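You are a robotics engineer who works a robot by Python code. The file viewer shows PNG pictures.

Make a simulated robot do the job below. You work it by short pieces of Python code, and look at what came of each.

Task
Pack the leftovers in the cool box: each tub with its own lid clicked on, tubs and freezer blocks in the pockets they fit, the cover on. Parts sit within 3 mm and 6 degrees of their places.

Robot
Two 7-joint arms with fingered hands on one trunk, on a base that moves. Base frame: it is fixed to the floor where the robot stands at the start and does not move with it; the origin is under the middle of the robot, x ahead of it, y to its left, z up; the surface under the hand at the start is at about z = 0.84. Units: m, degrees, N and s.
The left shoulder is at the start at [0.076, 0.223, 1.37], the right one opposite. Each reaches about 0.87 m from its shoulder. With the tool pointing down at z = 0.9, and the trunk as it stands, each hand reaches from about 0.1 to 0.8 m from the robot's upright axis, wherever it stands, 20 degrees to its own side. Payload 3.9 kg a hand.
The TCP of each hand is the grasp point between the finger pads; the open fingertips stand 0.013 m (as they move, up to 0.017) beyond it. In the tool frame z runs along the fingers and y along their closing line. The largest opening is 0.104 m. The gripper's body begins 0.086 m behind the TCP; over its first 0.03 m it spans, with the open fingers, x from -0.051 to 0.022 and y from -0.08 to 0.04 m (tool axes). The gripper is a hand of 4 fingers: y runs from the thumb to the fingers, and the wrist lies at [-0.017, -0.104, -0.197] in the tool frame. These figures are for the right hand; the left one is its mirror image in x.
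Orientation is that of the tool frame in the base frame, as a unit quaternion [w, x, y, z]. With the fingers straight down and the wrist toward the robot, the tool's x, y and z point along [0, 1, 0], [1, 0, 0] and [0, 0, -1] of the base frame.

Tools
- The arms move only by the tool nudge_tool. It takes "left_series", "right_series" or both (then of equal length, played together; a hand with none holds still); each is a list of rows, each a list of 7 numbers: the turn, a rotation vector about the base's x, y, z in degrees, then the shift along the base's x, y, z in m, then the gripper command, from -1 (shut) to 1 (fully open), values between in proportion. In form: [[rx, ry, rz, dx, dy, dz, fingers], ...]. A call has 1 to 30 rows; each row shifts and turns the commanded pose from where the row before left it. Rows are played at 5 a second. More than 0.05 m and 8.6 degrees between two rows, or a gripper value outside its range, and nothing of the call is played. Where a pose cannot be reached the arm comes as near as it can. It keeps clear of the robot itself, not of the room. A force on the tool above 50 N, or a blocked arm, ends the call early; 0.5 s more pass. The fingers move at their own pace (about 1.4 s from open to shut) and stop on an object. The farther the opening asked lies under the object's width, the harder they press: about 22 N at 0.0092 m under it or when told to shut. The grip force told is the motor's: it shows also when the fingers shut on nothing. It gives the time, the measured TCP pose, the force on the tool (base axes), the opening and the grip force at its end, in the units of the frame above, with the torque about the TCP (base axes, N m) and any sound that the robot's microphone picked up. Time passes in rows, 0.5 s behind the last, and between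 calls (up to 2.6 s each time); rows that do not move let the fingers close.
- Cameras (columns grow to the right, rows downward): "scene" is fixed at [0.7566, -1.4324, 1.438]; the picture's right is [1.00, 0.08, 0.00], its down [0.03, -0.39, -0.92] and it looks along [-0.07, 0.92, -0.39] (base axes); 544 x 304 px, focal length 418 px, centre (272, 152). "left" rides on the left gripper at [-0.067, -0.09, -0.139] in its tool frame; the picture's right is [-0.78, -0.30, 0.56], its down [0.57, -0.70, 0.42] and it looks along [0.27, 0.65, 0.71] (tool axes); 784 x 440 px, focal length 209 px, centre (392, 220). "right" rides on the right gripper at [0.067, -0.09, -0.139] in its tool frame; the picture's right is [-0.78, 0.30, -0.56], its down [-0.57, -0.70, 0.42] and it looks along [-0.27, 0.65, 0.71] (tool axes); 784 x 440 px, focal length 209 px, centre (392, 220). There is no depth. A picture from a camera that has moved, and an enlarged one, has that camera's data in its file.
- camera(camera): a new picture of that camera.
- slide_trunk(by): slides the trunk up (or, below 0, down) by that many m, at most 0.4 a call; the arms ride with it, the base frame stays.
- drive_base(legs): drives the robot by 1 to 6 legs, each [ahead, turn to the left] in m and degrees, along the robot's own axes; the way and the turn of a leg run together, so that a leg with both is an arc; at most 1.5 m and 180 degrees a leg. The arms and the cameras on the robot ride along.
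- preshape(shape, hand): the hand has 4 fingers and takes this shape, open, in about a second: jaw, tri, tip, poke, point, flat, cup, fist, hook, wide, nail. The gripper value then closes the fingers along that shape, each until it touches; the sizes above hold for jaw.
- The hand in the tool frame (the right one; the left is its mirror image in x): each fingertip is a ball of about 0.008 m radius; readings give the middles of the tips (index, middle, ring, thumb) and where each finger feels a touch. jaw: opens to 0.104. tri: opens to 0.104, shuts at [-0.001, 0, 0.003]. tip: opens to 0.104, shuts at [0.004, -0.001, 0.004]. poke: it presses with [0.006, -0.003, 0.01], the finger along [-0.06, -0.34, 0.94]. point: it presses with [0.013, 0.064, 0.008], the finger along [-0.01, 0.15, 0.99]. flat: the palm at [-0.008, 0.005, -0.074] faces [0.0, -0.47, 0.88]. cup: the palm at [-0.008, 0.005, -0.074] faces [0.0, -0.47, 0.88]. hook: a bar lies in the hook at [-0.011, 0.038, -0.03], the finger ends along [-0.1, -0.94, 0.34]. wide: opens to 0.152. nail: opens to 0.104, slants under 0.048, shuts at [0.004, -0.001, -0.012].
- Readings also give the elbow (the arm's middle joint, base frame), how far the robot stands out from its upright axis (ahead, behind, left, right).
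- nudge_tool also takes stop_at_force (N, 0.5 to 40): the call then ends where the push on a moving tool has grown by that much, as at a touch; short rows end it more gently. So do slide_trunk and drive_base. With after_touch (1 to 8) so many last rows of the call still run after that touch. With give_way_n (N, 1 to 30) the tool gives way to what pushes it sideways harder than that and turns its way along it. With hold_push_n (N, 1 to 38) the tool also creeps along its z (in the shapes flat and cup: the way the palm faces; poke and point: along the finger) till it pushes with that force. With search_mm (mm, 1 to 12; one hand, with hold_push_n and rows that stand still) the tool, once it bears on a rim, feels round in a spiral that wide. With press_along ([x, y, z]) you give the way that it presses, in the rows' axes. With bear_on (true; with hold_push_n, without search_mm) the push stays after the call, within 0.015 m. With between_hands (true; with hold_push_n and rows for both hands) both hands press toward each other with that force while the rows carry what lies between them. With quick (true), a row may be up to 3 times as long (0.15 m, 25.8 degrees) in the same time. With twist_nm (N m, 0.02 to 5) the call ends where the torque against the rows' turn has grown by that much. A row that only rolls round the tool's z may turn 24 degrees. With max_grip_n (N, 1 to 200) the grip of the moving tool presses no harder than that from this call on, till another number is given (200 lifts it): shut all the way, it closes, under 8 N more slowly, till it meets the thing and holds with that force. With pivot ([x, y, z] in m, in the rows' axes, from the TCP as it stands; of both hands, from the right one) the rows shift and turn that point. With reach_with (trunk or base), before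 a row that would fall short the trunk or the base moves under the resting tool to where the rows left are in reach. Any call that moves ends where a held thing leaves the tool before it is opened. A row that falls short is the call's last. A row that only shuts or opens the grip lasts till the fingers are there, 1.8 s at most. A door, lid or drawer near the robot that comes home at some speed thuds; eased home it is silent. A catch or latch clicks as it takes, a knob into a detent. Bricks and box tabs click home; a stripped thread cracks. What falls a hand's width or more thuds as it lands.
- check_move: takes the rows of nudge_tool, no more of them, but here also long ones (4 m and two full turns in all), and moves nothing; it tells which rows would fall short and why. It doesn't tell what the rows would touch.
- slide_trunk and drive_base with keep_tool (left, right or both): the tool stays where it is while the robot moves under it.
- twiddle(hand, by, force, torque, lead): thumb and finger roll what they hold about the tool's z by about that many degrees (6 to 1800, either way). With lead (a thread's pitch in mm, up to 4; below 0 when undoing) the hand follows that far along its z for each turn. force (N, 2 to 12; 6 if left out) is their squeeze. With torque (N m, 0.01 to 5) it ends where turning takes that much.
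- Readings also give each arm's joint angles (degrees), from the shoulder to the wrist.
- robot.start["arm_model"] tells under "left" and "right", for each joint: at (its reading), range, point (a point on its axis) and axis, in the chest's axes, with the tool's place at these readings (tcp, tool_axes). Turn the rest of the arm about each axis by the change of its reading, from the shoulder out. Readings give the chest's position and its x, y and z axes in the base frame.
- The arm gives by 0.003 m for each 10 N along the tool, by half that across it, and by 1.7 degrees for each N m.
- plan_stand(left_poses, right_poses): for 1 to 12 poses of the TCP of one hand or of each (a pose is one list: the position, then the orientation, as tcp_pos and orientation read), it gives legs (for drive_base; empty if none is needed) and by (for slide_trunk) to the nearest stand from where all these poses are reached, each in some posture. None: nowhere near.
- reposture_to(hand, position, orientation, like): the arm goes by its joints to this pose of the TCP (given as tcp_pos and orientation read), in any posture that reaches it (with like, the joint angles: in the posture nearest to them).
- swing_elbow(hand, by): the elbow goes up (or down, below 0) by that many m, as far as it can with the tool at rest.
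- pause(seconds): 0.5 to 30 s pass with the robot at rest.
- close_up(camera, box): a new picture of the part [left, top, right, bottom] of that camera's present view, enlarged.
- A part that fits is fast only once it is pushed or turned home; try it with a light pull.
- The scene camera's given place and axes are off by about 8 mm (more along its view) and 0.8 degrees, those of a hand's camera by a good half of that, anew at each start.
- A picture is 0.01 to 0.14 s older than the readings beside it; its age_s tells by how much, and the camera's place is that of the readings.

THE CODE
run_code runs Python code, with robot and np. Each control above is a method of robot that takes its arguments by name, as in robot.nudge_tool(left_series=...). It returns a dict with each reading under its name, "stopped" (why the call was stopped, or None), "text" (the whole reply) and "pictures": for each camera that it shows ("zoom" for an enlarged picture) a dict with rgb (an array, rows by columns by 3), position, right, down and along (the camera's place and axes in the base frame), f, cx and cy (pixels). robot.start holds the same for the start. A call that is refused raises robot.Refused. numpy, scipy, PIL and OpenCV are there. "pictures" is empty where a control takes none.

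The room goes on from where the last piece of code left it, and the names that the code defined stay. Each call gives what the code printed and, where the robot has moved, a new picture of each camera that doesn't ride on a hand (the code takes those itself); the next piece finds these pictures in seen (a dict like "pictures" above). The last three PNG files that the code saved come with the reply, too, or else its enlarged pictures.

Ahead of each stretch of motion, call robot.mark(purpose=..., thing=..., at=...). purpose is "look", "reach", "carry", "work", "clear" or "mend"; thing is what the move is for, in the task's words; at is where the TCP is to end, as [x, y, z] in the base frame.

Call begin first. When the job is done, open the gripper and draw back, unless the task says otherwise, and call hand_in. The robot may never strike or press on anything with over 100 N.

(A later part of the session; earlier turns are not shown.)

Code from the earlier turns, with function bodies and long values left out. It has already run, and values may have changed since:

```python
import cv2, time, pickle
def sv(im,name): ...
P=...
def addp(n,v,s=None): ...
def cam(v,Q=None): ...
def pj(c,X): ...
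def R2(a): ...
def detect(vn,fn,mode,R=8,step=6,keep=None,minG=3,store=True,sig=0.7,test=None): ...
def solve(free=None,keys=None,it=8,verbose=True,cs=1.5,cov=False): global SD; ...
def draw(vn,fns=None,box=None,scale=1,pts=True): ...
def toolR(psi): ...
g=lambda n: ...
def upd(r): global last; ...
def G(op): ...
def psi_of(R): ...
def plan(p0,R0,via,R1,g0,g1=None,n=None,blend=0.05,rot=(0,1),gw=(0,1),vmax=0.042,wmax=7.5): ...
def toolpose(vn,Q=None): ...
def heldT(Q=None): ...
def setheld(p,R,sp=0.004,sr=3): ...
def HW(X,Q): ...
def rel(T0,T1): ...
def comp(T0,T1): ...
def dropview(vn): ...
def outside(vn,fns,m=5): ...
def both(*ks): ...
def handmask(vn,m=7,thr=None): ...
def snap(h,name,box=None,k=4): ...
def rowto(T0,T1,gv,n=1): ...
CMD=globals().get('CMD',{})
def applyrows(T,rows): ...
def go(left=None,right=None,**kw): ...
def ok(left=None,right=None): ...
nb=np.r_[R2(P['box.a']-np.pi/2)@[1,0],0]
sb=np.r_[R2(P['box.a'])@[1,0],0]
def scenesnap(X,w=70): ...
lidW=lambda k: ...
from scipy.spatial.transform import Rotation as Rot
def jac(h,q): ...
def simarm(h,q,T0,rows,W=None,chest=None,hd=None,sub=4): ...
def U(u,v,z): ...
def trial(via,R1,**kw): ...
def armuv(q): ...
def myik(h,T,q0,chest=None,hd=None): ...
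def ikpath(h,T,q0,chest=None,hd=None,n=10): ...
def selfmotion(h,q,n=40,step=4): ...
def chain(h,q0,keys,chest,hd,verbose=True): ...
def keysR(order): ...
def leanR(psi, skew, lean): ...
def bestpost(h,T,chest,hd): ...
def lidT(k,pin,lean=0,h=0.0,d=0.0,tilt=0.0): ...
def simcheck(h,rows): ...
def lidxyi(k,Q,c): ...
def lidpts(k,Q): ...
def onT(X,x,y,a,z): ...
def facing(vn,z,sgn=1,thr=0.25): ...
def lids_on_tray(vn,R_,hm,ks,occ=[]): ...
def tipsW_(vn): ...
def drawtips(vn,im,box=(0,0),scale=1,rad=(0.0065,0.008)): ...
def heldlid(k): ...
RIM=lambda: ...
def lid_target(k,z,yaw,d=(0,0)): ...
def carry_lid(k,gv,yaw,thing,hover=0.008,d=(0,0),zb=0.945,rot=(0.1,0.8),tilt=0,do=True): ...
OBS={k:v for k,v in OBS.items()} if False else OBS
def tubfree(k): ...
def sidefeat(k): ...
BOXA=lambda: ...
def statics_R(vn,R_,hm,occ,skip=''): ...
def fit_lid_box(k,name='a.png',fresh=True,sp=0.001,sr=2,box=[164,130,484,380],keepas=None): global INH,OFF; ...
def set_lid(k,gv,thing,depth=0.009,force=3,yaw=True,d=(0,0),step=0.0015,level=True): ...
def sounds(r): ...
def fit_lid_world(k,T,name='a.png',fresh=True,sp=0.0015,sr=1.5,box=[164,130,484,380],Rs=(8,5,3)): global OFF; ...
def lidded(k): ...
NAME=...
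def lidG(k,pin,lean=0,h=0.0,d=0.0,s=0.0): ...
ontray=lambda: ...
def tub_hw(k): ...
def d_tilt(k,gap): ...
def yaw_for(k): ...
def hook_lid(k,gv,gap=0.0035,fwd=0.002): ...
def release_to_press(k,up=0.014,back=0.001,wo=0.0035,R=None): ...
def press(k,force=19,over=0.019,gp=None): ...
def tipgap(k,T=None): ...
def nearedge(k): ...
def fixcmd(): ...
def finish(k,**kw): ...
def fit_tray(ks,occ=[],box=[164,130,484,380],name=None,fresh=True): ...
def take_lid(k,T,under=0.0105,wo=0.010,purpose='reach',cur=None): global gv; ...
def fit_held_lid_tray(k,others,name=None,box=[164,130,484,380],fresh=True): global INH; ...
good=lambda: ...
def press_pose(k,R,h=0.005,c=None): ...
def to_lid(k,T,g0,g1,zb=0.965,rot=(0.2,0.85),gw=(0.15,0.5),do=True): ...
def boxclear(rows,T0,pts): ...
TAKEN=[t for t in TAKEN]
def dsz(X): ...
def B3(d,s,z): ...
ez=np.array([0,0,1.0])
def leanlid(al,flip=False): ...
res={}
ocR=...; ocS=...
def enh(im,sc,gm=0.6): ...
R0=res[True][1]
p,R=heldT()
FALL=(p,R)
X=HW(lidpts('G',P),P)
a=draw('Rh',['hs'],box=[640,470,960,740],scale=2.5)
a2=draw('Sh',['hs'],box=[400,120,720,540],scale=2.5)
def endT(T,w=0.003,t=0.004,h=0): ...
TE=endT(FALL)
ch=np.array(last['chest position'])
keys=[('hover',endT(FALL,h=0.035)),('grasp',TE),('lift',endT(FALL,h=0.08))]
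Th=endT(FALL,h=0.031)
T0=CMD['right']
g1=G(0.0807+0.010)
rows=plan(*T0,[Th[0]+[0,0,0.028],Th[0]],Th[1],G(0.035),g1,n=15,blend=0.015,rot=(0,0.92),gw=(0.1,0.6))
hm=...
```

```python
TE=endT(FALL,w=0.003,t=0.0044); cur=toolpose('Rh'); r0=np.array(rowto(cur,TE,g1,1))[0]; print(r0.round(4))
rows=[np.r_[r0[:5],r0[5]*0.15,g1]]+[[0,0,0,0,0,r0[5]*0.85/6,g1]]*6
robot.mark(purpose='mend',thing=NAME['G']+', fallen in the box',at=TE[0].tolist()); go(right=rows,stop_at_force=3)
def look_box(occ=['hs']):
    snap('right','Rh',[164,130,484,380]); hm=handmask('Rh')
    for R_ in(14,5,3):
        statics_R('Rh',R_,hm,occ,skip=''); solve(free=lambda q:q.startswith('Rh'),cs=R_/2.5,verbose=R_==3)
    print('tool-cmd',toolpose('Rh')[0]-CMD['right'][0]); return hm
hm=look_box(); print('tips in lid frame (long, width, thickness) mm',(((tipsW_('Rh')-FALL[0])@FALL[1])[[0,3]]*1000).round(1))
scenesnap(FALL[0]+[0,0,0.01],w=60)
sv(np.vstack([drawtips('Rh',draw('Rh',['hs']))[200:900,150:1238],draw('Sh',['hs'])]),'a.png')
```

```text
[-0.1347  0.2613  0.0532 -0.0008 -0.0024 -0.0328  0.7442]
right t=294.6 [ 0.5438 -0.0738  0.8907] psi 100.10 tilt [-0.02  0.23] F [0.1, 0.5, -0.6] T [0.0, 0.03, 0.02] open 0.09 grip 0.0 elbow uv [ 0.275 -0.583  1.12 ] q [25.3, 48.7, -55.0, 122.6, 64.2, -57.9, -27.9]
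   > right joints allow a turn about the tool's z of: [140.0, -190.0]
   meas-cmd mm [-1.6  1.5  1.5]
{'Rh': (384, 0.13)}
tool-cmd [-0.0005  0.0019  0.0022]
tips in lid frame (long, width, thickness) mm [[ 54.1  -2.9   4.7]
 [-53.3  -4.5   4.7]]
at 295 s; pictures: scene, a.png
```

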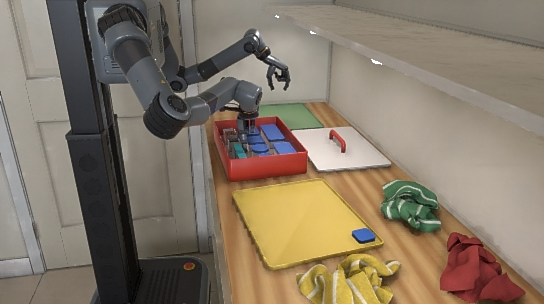

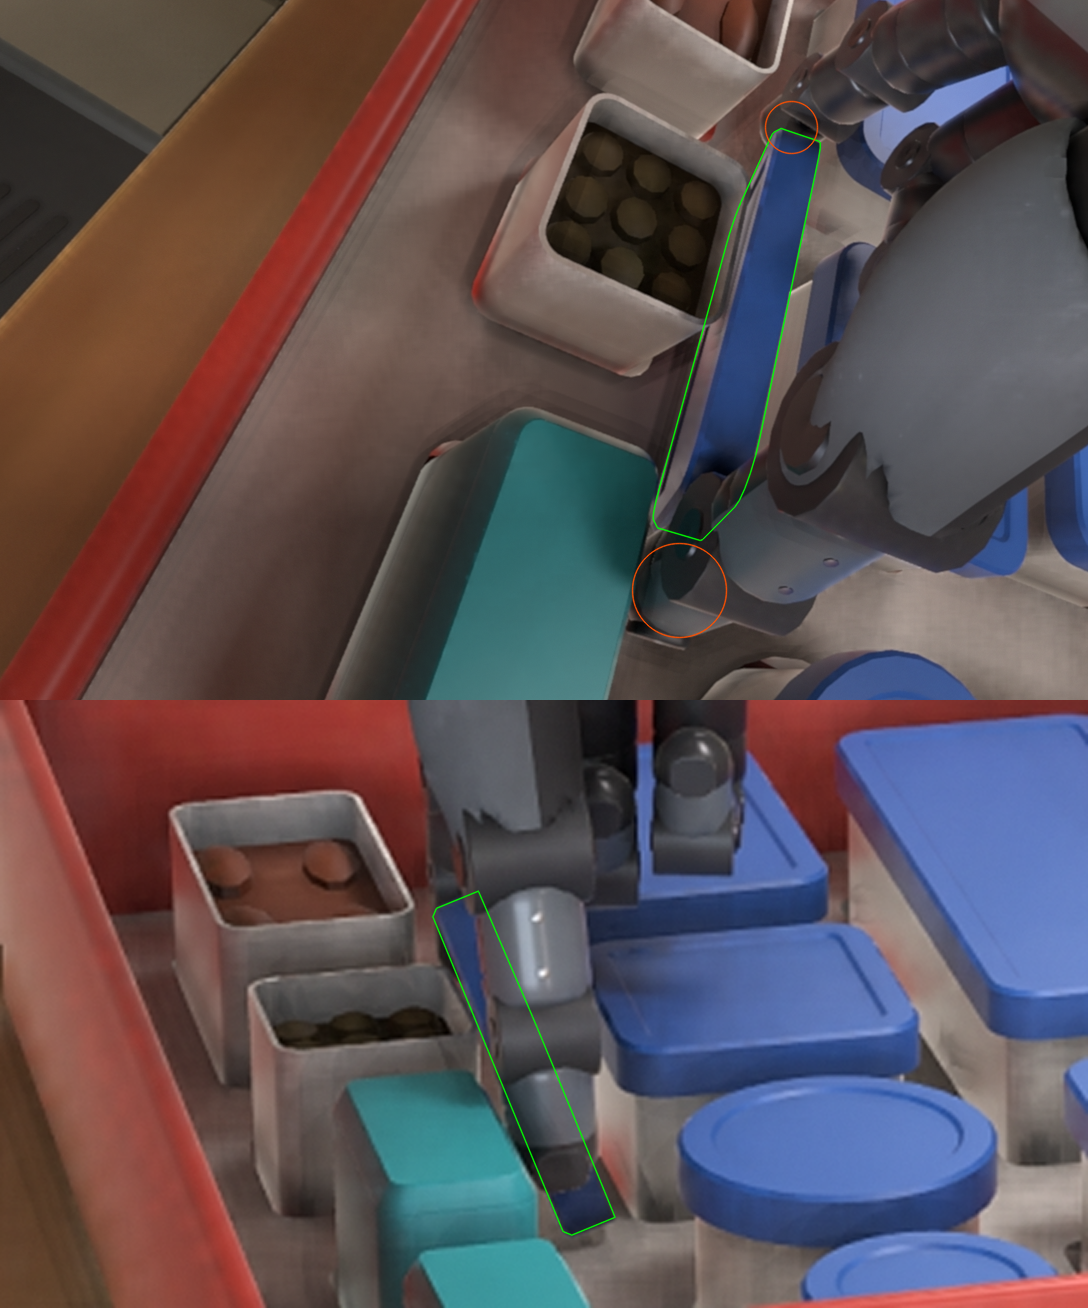

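```python
gv=G(0.070)
go(right=[[0,0,0,0,0,0,gv]]*2,max_grip_n=20); print(last['right_fingertips'])
hm=look_box(); setheld(*FALL,0.002,3); scenesnap(FALL[0]+[0,0,0.01],w=60)
ocR=outside('Rh',['uH','sI'],4)
for R_ in(10,5,3):
    detect('Rh','hs','any',R=R_,step=4,keep=both(hm,ocR,lambda p,n:n[:,0]>-0.3),sig=1.0,minG=2)
    solve(free=lambda q:q.startswith('h.'),cs=R_/3,verbose=R_==3)
p,R=heldT(); print(dsz(p).round(4),'normal',(R[:,2]@np.c_[nb,sb,ez]).round(3)); INH=rel(toolpose('Rh'),heldT())
print('tips in lid frame',(((tipsW_('Rh')-p)@R)[[0,3]]*1000).round(1))
sv(np.vstack([drawtips('Rh',draw('Rh',['hs']))[200:900,150:1238],draw('Sh',['hs'])]),'a.png')
```

```text
right t=296.1 [ 0.5438 -0.0736  0.8911] psi 100.10 tilt [-0.02  0.23] F [-0.2, 0.5, -0.6] T [0.02, -0.01, -0.01] open 0.076 grip 15.8 elbow uv [ 0.275 -0.583  1.12 ] q [25.3, 48.7, -55.0, 122.7, 64.1, -57.9, -27.9]
   > left_mean force: [-0.03, 0.11, -0.14]
   > right_mean force: [0.13, 0.05, 0.07]
   > right_touch: [[0.0097, 0.0403, 0.0039], -, -, [-0.0006, -0.0412, 0.0028]]
   > right joints allow a turn about the tool's z of: [140.0, -190.0]
   meas-cmd mm [-1.6  1.7  1.9]
[[0.0117, 0.0449, 0.0043], [-0.0113, -0.0048, -0.0529], [-0.0298, -0.0071, -0.0615], [-0.0021, -0.0456, 0.0033]]
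{'Rh': (387, 0.13)}
tool-cmd [-0.0004  0.0022  0.0027]
{'Rh': (75, 0.03)}
[[-0.0395  0.0197  0.8868]] normal [-0.947  0.006 -0.321]
tips in lid frame [[ 46.7  -3.2   4.8]
 [-44.8  -2.8   4.5]]
at 296 s; pictures: scene, a.png
```

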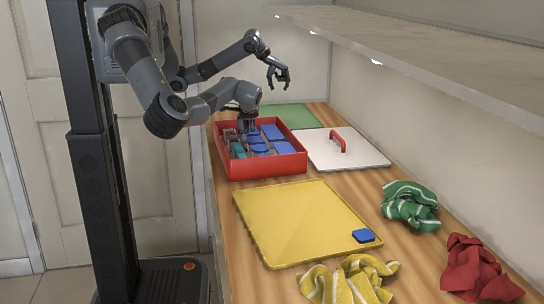

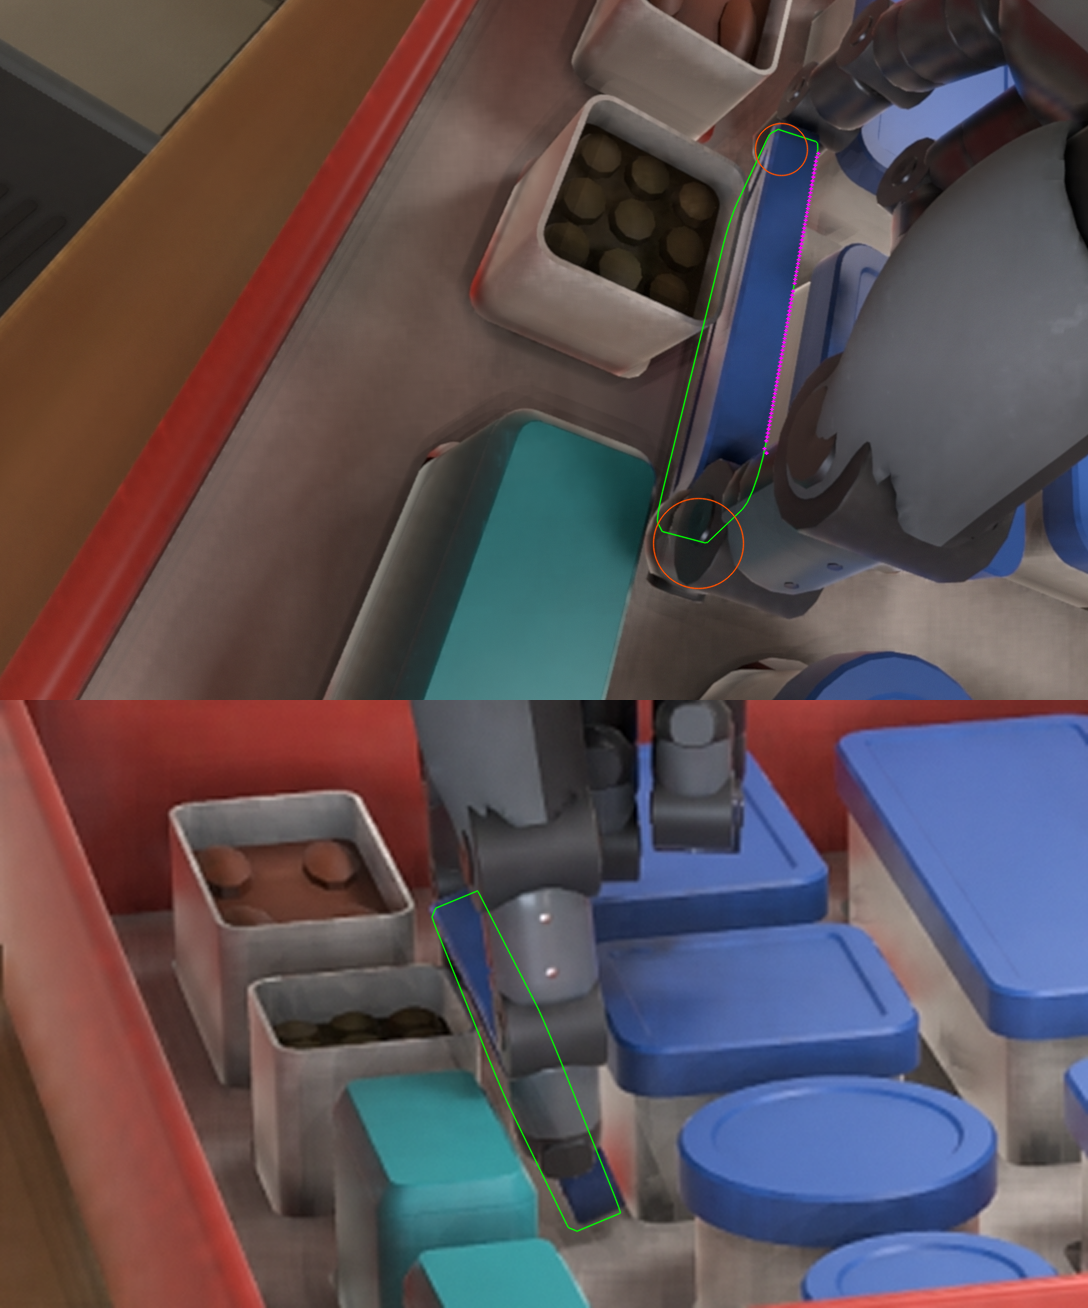

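```python
PSI=22; pc=np.array([0.005,-0.0005,0.0035]); R1=leanR(PSI,8,50); T1=(np.array([0.69,-0.43,0.88])-R1@pc,R1)
Tl=comp(T1,INH); X=lidpts('G',P)@Tl[1].T+Tl[0]; print('lid normal z',Tl[1][2,2],'deg from vertical',np.degrees(np.arcsin(Tl[1][2,2])),'long axis z',Tl[1][2,0],'lowest',X[:,2].min())
T1=(T1[0]+[0,0,P['ytray.z']+0.011-X[:,2].min()],R1); T0=CMD['right']
lift=np.array([[0,0,0,*(-nb*0.001+ez*0.008),gv],[0,0,0,*(-nb*0.0015+ez*0.014),gv],[0,0,0,*(-nb*0.004+ez*0.02),gv]])
Ta=applyrows(T0,lift); e=T1[0]-Ta[0]; e[2]=0; e/=np.linalg.norm(e)
rows=plan(*Ta,[Ta[0]+[0,0,0.04],np.r_[(Ta[0]+e*0.27)[:2],0.975],T1[0]+[0,0,0.04],T1[0]],R1,gv,blend=0.03,rot=(0.1,0.92),vmax=0.036)
rows=np.vstack([lift,rows]); print(len(rows),np.linalg.norm(rows[:,:3],axis=1).max()); simcheck('right',rows)
lp=(lidpts('G',P)[::4]@INH[1].T+INH[0]).tolist()
print('box clearance',boxclear(rows[2:],applyrows(T0,rows[:2]),lp+[[-0.045,0.02,-0.025],[0,-0.05,0.012],[-0.051,0,-0.08]]))
if ok(right=rows):
    robot.mark(purpose='mend',thing=NAME['G']+', to lay it top-up on the tray',at=T1[0].tolist()); go(right=rows)
    snap('right','Rh',[164,130,484,380]); setheld(*comp(toolpose('Rh'),INH),0.002,4); scenesnap(heldT()[0],w=70)
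    sv(np.vstack([drawtips('Rh',draw('Rh',['hs']))[200:900,150:1238],draw('Sh',['hs'])]),'a.png')
```

```text
lid normal z 0.5164879979589493 deg from vertical 31.09696680128324 long axis z -0.0037292416013903363 lowest 0.8548863125839913
21 7.0757245294325655
model: elbow u,v,z ranges [ 0.17 -0.66  1.12] [ 0.28 -0.59  1.21] end q [ 10.  62. -16.  67. 124. -68. -26.] margin 12.0 j 4
box clearance 0.023826602663473917
every row is in reach
right fingertips at the last pose, as now bent (base frame): [[0.729, -0.405, 0.882], [0.711, -0.478, 0.908], [0.715, -0.495, 0.898], [0.649, -0.451, 0.883]]
right t=300.7 [ 0.6926 -0.4328  0.8819] psi 24.76 tilt [ 5.9  49.59] F [-0.4, -0.7, 0.1] T [0.05, -0.02, 0.02] open 0.0771 grip 16.2 elbow uv [ 0.199 -0.631  1.157] q [9.4, 62.0, -16.4, 67.8, 123.6, -67.5, -24.8]
   > right_touch: [[0.0094, 0.0398, 0.0041], -, -, [0.0011, -0.0414, 0.003]]
   > right joints allow a turn about the tool's z of: [150.0, -30.0]
   meas-cmd mm [-0.2  2.4  2.1]
at 301 s; pictures: scene, a.png
```

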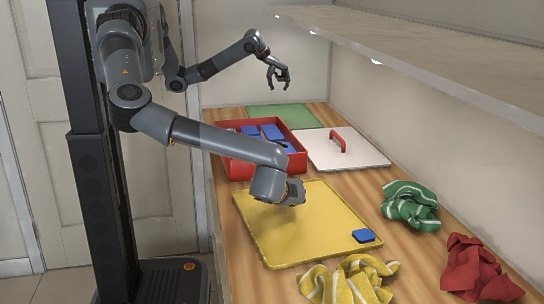

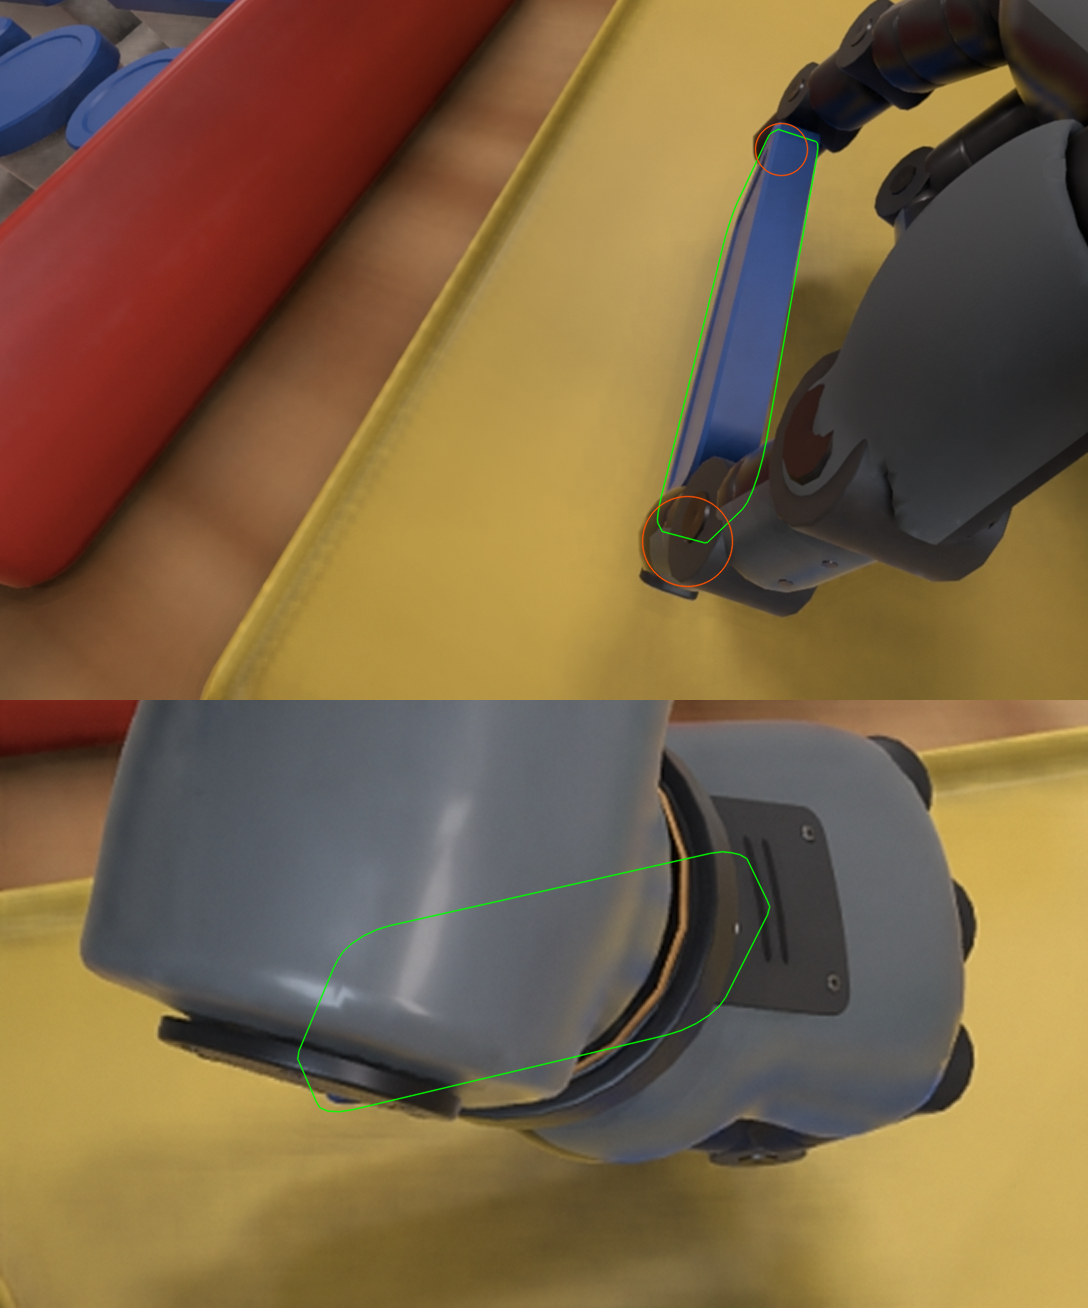

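```python
X=HW(lidpts('G',P),P); h=X[:,2].min()-P['ytray.z']; print(h)
rows=[[0,0,0,0,0,-(h-0.004)/2,gv]]*2+[[0,0,0,0,0,-0.0012,gv]]*6
go(right=rows,stop_at_force=2)
snap('right','Rh',[164,130,484,380]); setheld(*comp(toolpose('Rh'),INH),0.002,4); h=HW(lidpts('G',P),P)[:,2].min()-P['ytray.z']; print('edge over tray',h)
if h<0.0035:
    go(right=[[0,0,0,0,0,0,G(0.092)]]*2); print(sounds(last))
    snap('right','Rh',[164,130,484,380])
sv(drawtips('Rh',draw('Rh',['hs'])),'a.png')
```

```text
0.010777324063228955
right t=303.1 [ 0.6911 -0.432   0.8696] psi 24.77 tilt [ 5.93 49.45] F [0.9, 0.2, 0.6] T [0.03, -0.01, -0.03] open 0.0757 grip 13.9 elbow uv [ 0.203 -0.631  1.152] q [10.0, 60.5, -16.7, 65.6, 122.8, -67.8, -26.3]
   > right_touch: [[0.01, 0.04, 0.0042], -, -, [0.0015, -0.0412, 0.0032]]
   > right joints allow a turn about the tool's z of: [150.0, -30.0]
   > stopped in row 8 (right hand): the force on the tool changed by as much as was asked; the commanded pose now lies on the row's line, as far along as the tool got
edge over tray -0.0005249415268830937
right t=304.6 [ 0.6911 -0.4319  0.8692] psi 24.74 tilt [ 5.98 49.24] F [-0.8, -0.4, -0.5] T [-0.01, 0.01, 0.03] open 0.091 grip 0.0 elbow uv [ 0.203 -0.631  1.152] q [10.0, 60.5, -16.8, 65.6, 122.8, -67.8, -26.3]
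   > left_mean force: [-0.15, -0.12, -0.05]
   > right_mean force: [-0.02, -0.13, 0.33]
   > right joints allow a turn about the tool's z of: [150.0, -30.0]
   meas-cmd mm [ 0.   0.1 -0.4]
[]
at 305 s; pictures: scene, a.png
```

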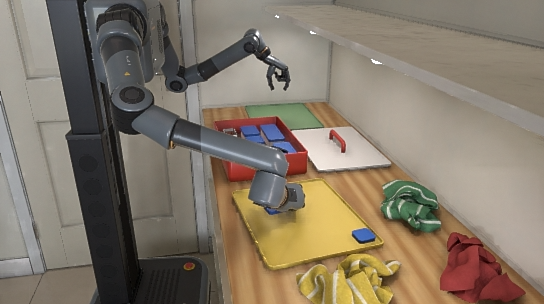

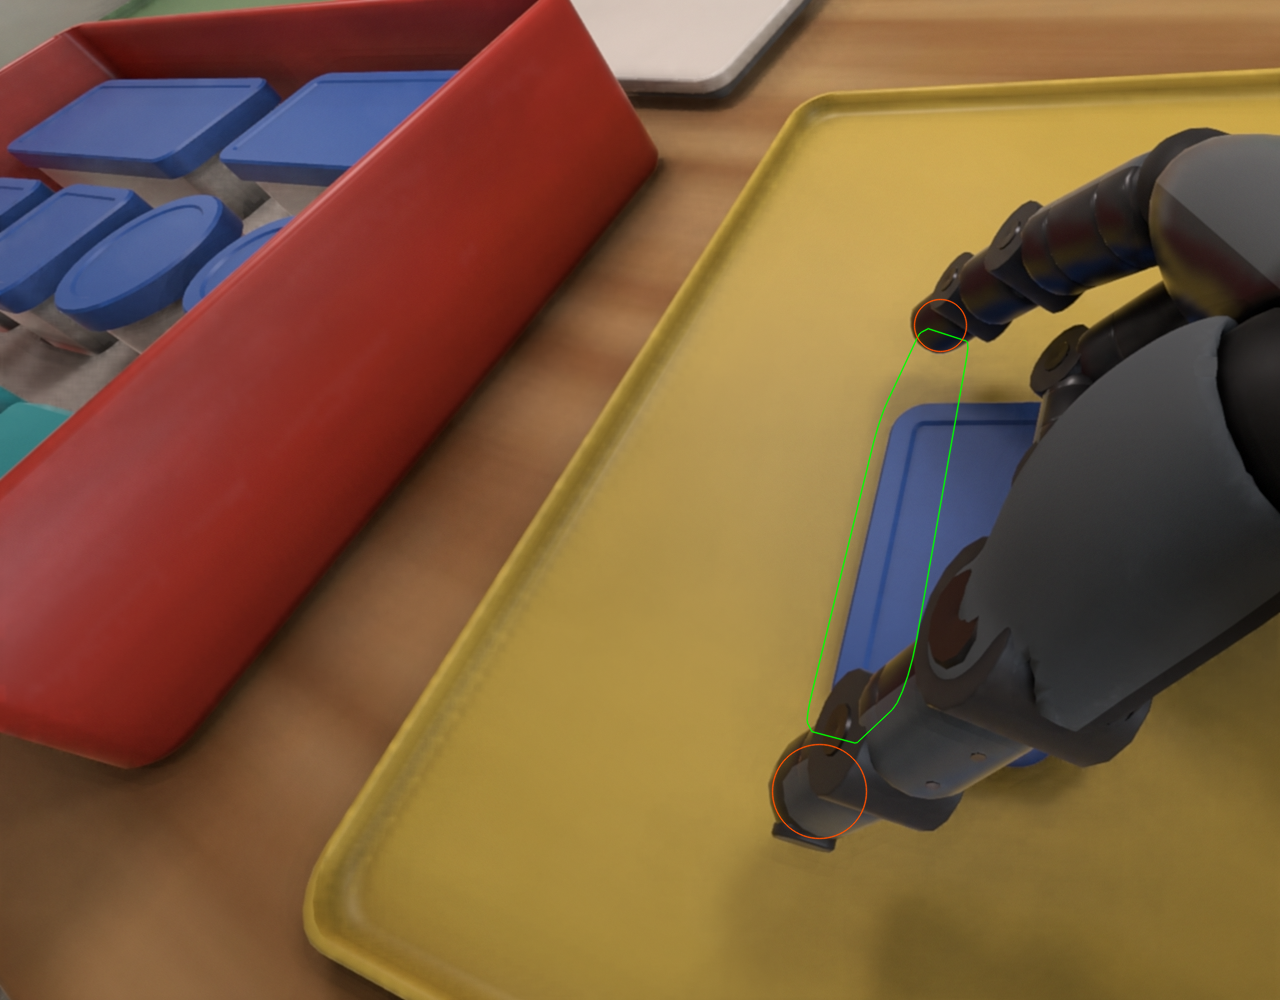

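```python
for key in list(OBS):
    if key[1] in('lG','nG','bG','rG') or key[0] in('Rh','Sh','Rh2'): OBS.pop(key)
p,R=toolpose('Rh'); c=p+R@pc; e=np.r_[R2(np.radians(PSI+8))[:,1],0]; c=c-e*0.017
addp('lG.x',c[0],0.01);addp('lG.y',c[1],0.01);addp('lG.a',np.radians(PSI+8),0.1)
hm=handmask('Rh')
def fitG(Rs):
    for R_ in Rs:
        detect('Rh','lG','lid',R=R_,step=5,keep=hm); solve(free=lambda k:k in('lG.x','lG.y','lG.a'),cs=R_/2.5,verbose=R_==3)
    print(g('lG'),np.degrees(P['lG.a']))
fitG((25,12,5,3)); sv(draw('Rh',['lG','rG'],box=[700,280,1200,860],scale=2),'a.png')
TAKEN.remove('G')
def endG(h=0,tilt=0.0):
    a=np.degrees(P['lG.a']); R=toolR(a-8); e=np.r_[R2(P['lG.a'])[:,0],0]
    if tilt: R=Rot.from_rotvec(np.cross(e,ez)*np.radians(tilt)).as_matrix()@R
    return np.r_[g('lG'),P['ytray.z']+0.008+h]-R@np.array([0.0052,-0.0005,0.003]),R
Th=endG(0.013,0.6); rows=plan(*CMD['right'],[Th[0]+[0,0,0.004]+(CMD['right'][0]-Th[0])*0.5,Th[0]],Th[1],G(0.090),n=9,blend=0.005); print(np.round(rows,3)); simcheck('right',rows)
if np.linalg.norm(rows[:,:3],axis=1).max()<8.55 and ok(right=rows):
    robot.mark(purpose='mend',thing=NAME['G']+', to take it anew',at=Th[0].tolist()); go(right=rows)
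    snap('right','Rh',[164,130,484,380]); hm=handmask('Rh'); fitG((12,5,3))
    sv(drawtips('Rh',draw('Rh',['lG','rG'])),'b.png')
```

```text
{'Rh': (88, 0.05)}
[ 0.6943 -0.4364] 30.84509336195317
[[-1.29  -0.784  0.02   0.    -0.     0.     0.731]
 [-3.869 -2.352  0.061  0.    -0.001  0.001  0.731]
 [-6.448 -3.92   0.102  0.001 -0.001  0.001  0.731]
 [-6.448 -3.92   0.102  0.001 -0.001  0.001  0.731]
 [-6.448 -3.92   0.102  0.001 -0.002 -0.     0.731]
 [-6.448 -3.92   0.102  0.001 -0.001 -0.001  0.731]
 [-6.448 -3.92   0.102  0.001 -0.001 -0.001  0.731]
 [-3.869 -2.352  0.061  0.    -0.001 -0.001  0.731]
 [-1.29  -0.784  0.02   0.    -0.    -0.     0.731]]
model: elbow u,v,z ranges [ 0.13 -0.66  1.15] [ 0.2  -0.63  1.23] end q [ -9.  78. -26. 109.  49. -27.  23.] margin 35.0 j 4
every row is in reach
right fingertips at the last pose, as now bent (base frame): [[0.742, -0.41, 0.865], [0.698, -0.454, 0.915], [0.702, -0.473, 0.923], [0.647, -0.464, 0.864]]
right t=306.7 [ 0.6962 -0.4412  0.867 ] psi 22.84 tilt [-0.64  0.28] F [1.0, -0.3, 0.6] T [-0.01, 0.01, 0.0] open 0.0891 grip 0.1 elbow uv [ 0.133 -0.658  1.219] q [-8.2, 78.3, -27.2, 108.5, 49.6, -25.5, 23.7]
   > right joints allow a turn about the tool's z of: [220.0, -10.0]
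   meas-cmd mm [-0.6 -0.1 -2.3]
{'Rh': (85, 0.19)}
[ 0.6936 -0.4357] 30.78592683749358
at 307 s; pictures: scene, a.png, b.png
```

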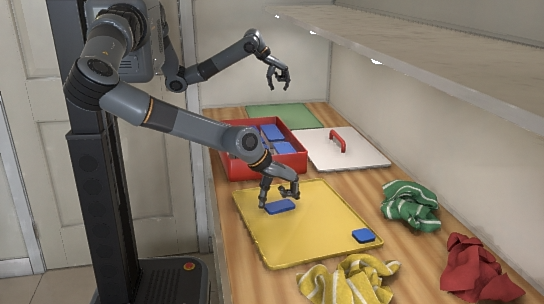

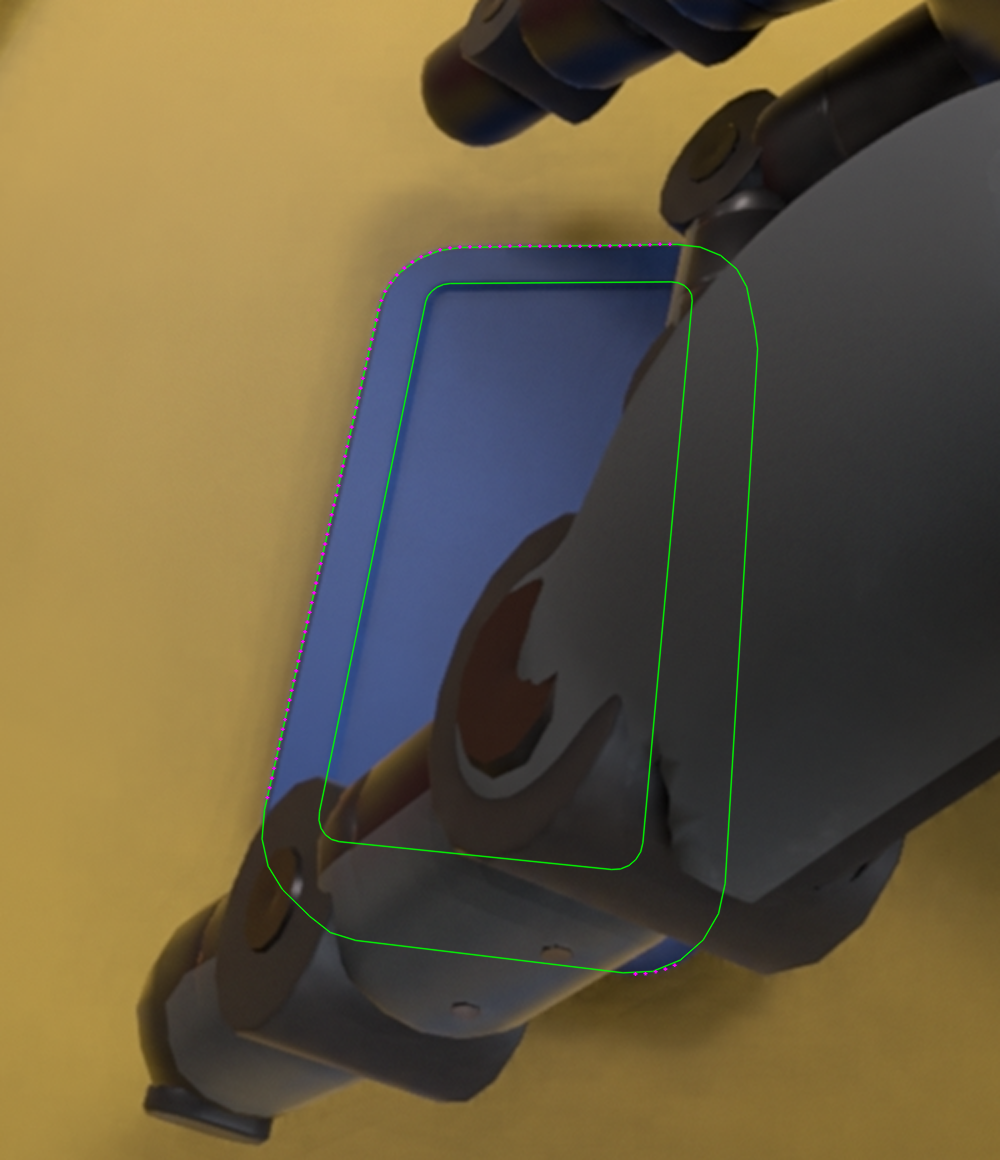

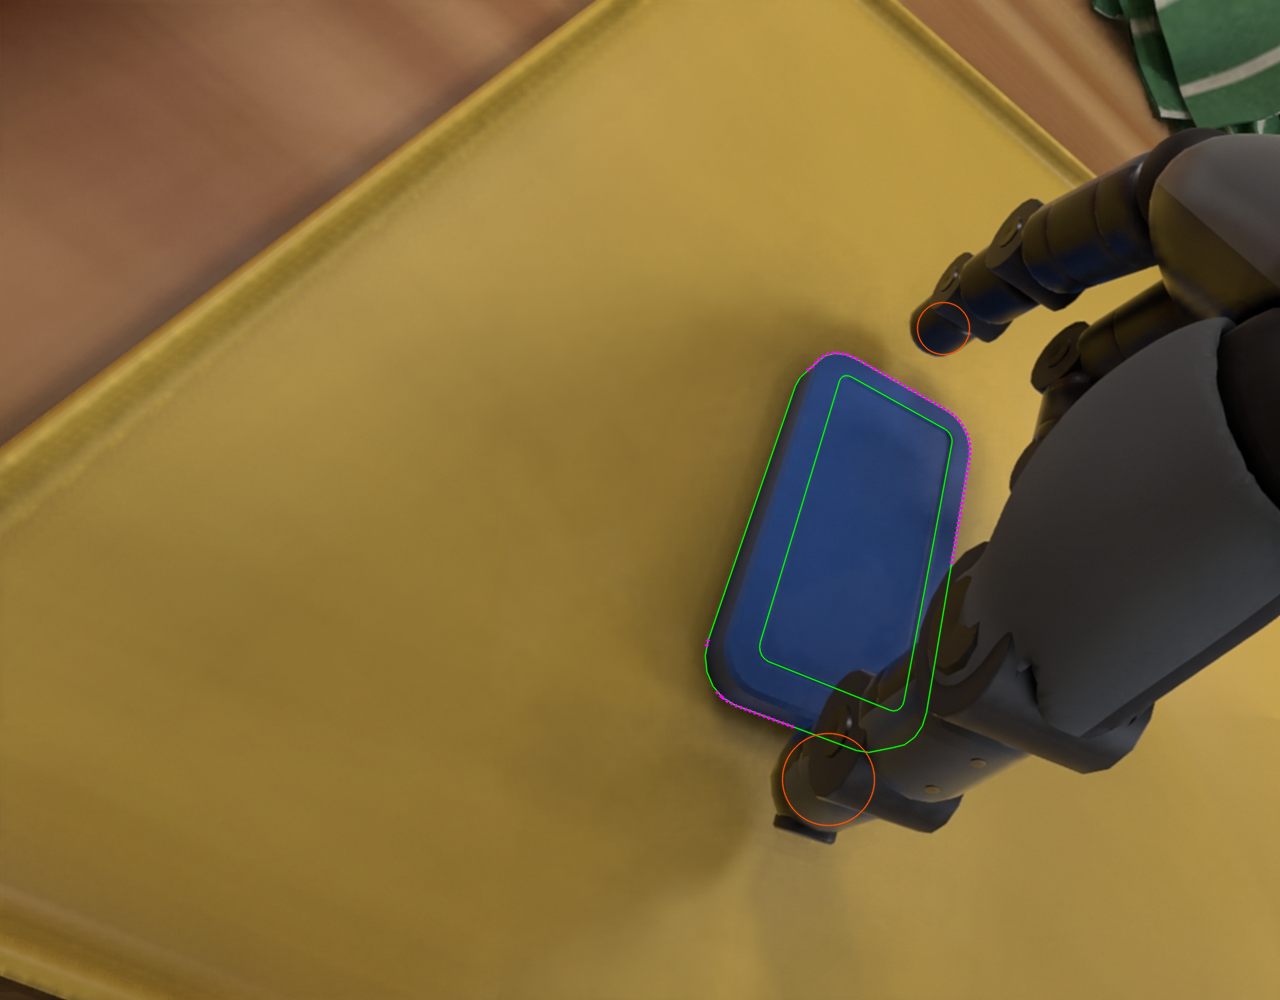

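```python
def down_to_tray(T,gop,purpose,thing):
    cur=toolpose('Rh'); r0=np.array(rowto(cur,T,gop,1))[0]; print('correction',r0[:3].round(2),(r0[3:6]*1000).round(1))
    dz=min(r0[5]+0.003,0)
    rows=[np.r_[r0[:5],dz*0.25,gop],[0,0,0,0,0,dz*0.75,gop]]+[[0,0,0,0,0,-0.0013,gop]]*6
    robot.mark(purpose=purpose,thing=thing,at=T[0].tolist()); go(right=rows,stop_at_force=3.5)
    dzz=last['right_tcp_pos'][2]-T[0][2]; print('above nominal %.1f mm'%(dzz*1000)); return dzz
def side(X,fs,name='a.png',w=45):
    scenesnap(X,w=w); im=draw('Sh',fs); im=drawtips_s(im); sv(cv2.resize(im,None,fx=1.6,fy=1.6,interpolation=cv2.INTER_CUBIC),name)
def drawtips_s(im):
    c=cam('Sh')
    for i,r_ in zip((0,3),(0.0065,0.008)):
        X=tipsW_('Rh')[i]; u=pj(c,X); al=(X-c['position'])@c['along']; cv2.circle(im,tuple(int(round(x)) for x in u),int(r_*c['f']/al),(255,80,0),1,cv2.LINE_AA)
    return im
T=endG(0,0.6); dzz=down_to_tray(T,G(0.086),'mend',NAME['G'])
gv=G(0.071)
if dzz<0.002:
    go(right=[[0,0,0,0,0,-0.0012,G(0.080)],[0,0,0,0,0,0,gv],[0,0,0,0,0,0,gv]],max_grip_n=20); print(last['right_fingertips']); TAKEN.append('G')
    fit_held_lid_tray('G',[],'b.png'); side(heldT()[0],['hs'])
    print('tip heights on lid mm',((tipsW_('Rh')[[0,3],2]-P['h.z'])*1000).round(1))
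```

```text
correction [-0.25  0.03 -0.06] [ -1.5   0.2 -11.2]
right t=309.0 [ 0.6953 -0.4429  0.8551] psi 22.84 tilt [-0.54 -0.19] F [0.0, -0.8, 1.3] T [0.01, 0.01, 0.03] open 0.0847 grip 0.1 elbow uv [ 0.133 -0.658  1.21 ] q [-7.7, 76.1, -28.2, 106.9, 47.7, -25.6, 23.2]
   > right_touch: [-, -, -, [0.0014, -0.0539, 0.0109]]
   > right joints allow a turn about the tool's z of: [220.0, -10.0]
   > stopped in row 8 (right hand): the force on the tool changed by as much as was asked; the commanded pose now lies on the row's line, as far along as the tool got
above nominal -1.2 mm
right t=310.1 [ 0.6964 -0.4411  0.8562] psi 22.84 tilt [-0.57 -0.03] F [0.1, -0.1, 4.9] T [-0.04, 0.08, -0.03] open 0.0786 grip 19.1 elbow uv [ 0.133 -0.656  1.209] q [-7.6, 76.2, -28.2, 107.0, 47.8, -25.6, 23.3]
   > left_mean force: [-0.38, 0.06, -0.1]
   > right_mean force: [-0.75, 0.18, 4.15]
   > right_touch: [[0.0096, 0.0401, 0.0058], -, -, [-0.0013, -0.0427, 0.0028]]
   > right joints allow a turn about the tool's z of: [220.0, -10.0]
   meas-cmd mm [1.1 1.8 2.3]
[[0.0108, 0.0441, 0.0049], [-0.012, -0.0027, -0.0525], [-0.0303, -0.0066, -0.0615], [-0.0022, -0.0471, 0.0032]]
{'Rh': (111, 0.13)}
held [ 693.1 -436.9  845.3] yaw 32.03 roll -0.06 pitch 0.02 sd [0.83 0.86 0.2  0.18 0.15 0.15]
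tool [ 0.6962 -0.4412  0.855 ] in hand [ 0.0052 -0.0013  0.0096] moved [-0.5 -1.1] 1.25
tip heights on lid mm [5.2 6. ]
at 310 s; pictures: scene, b.png, a.png
```

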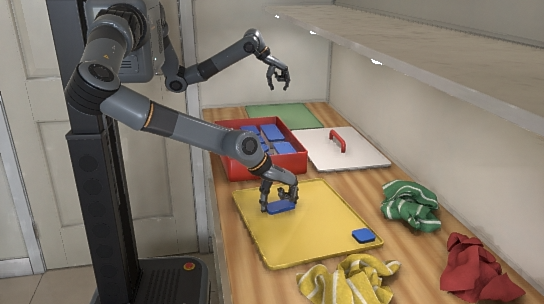

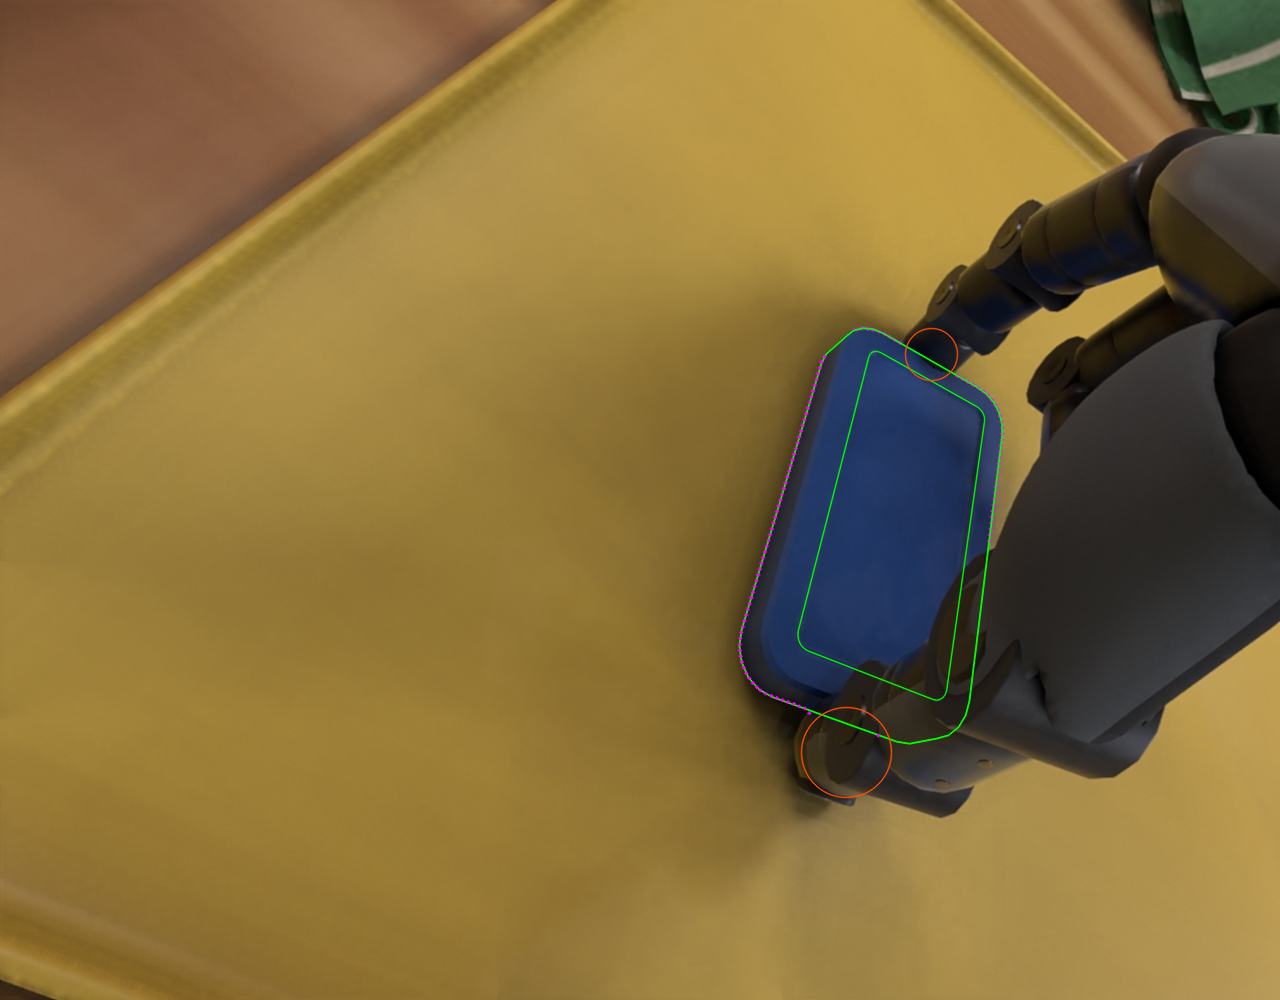

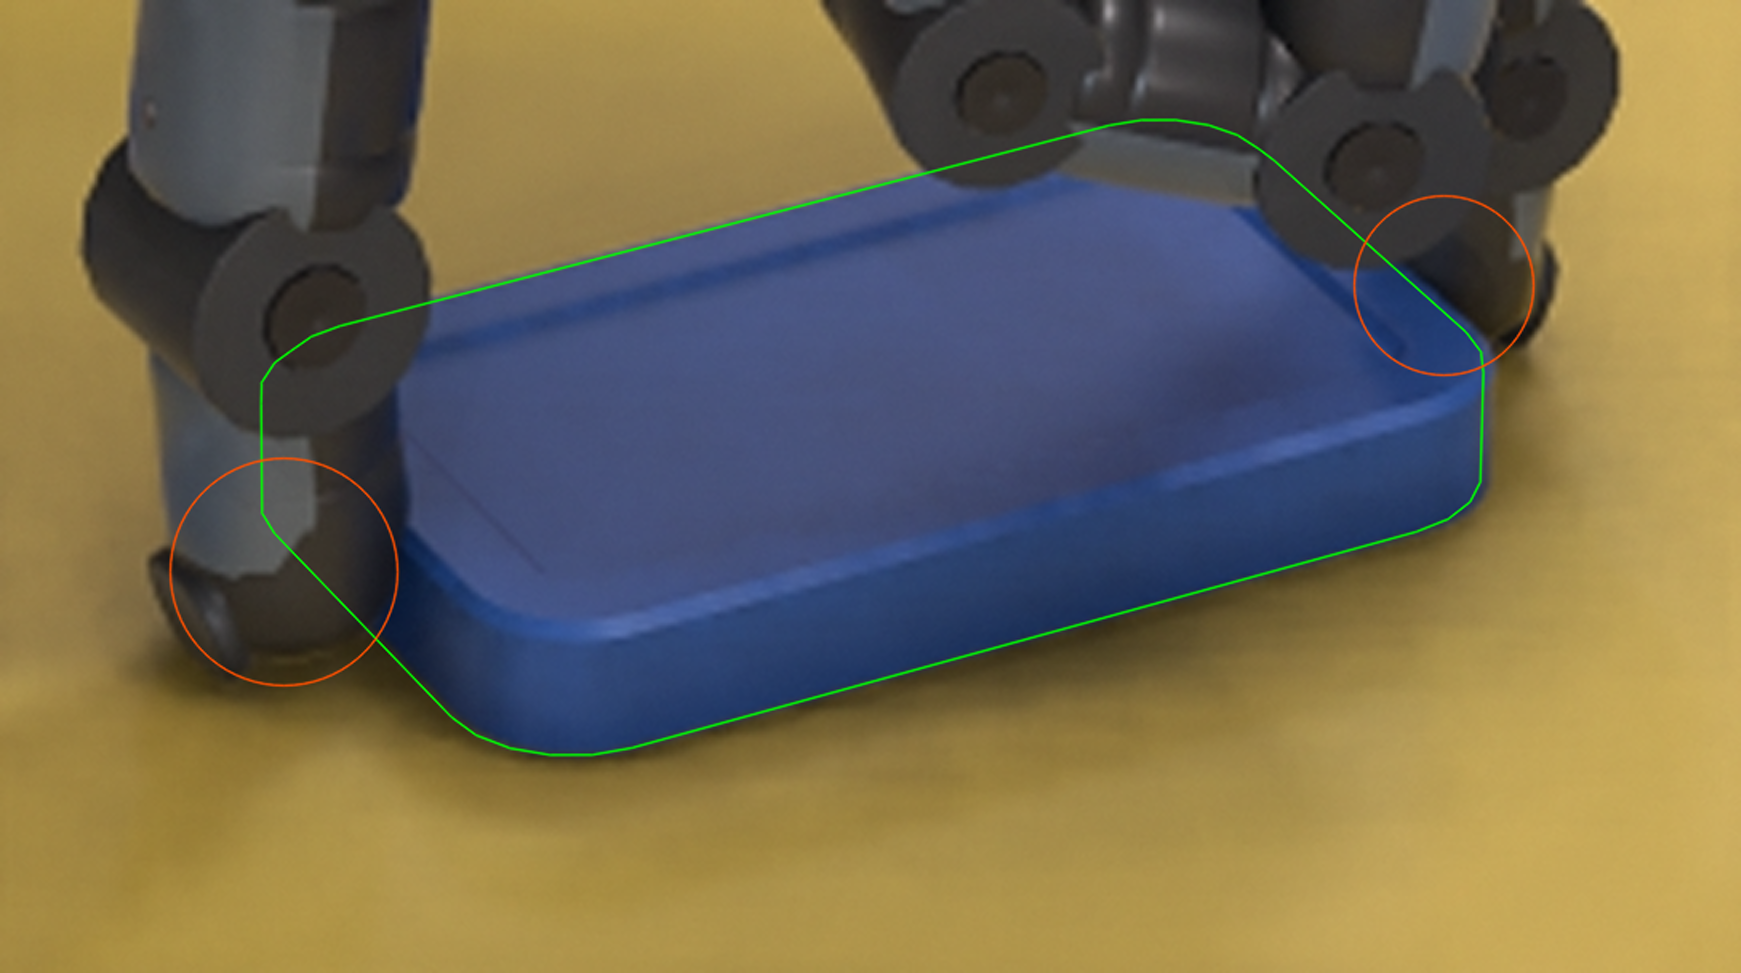

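```python
print(yaw_for('G')); r=carry_lid('G',gv,yaw_for('G'),NAME['G'],hover=0.012,d=(0.001,-0.001),rot=(0.1,0.82))
if r and not last['stopped']: fit_lid_box('G',sp=0.001,sr=2)
```

```text
109.0741985235629
17 [0.4881 0.0062 0.9171] 99.92853204594451
model: elbow u,v,z ranges [ 0.13 -0.67  1.1 ] [ 0.32 -0.54  1.31] end q [ 32.  40. -66. 126.  51. -59. -10.] margin 7.0 j 4
every row is in reach
right fingertips at the last pose, as now bent (base frame): [[0.47, 0.049, 0.913], [0.501, 0.005, 0.97], [0.52, 0.005, 0.978], [0.499, -0.039, 0.914]]
right t=314.0 [0.488  0.0086 0.9179] psi 99.98 tilt [-0.37  0.31] F [0.5, -0.1, 0.1] T [0.0, 0.02, 0.03] open 0.079 grip 19.0 elbow uv [ 0.316 -0.541  1.105] q [32.7, 39.4, -65.9, 125.2, 51.5, -59.2, -9.7]
   > right_touch: [[0.0098, 0.0407, 0.0046], -, -, [0.0011, -0.0408, 0.0022]]
   > right joints allow a turn about the tool's z of: [120.0, -200.0]
   meas-cmd mm [-0.1  2.4  0.8]
{'Rh': (213, 0.19), 'Sh': (67, 0.54)}
held [483.5   7.  907.8] yaw 107.81 roll 0.49 pitch -0.21 sd [0.1  0.13 0.12 0.2  0.32 0.15]
in hand [ 0.0057 -0.0008  0.0098] tool [0.4891 0.0087 0.9176] -cmd [1.  2.5 0.5]
off tub (depth,side) mm [2.27 1.6 ] yaw -1.27 bottom over rim 12.3 far edge up -0.48 left edge up 0.23 deg
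at 314 s; pictures: scene, a.png
```

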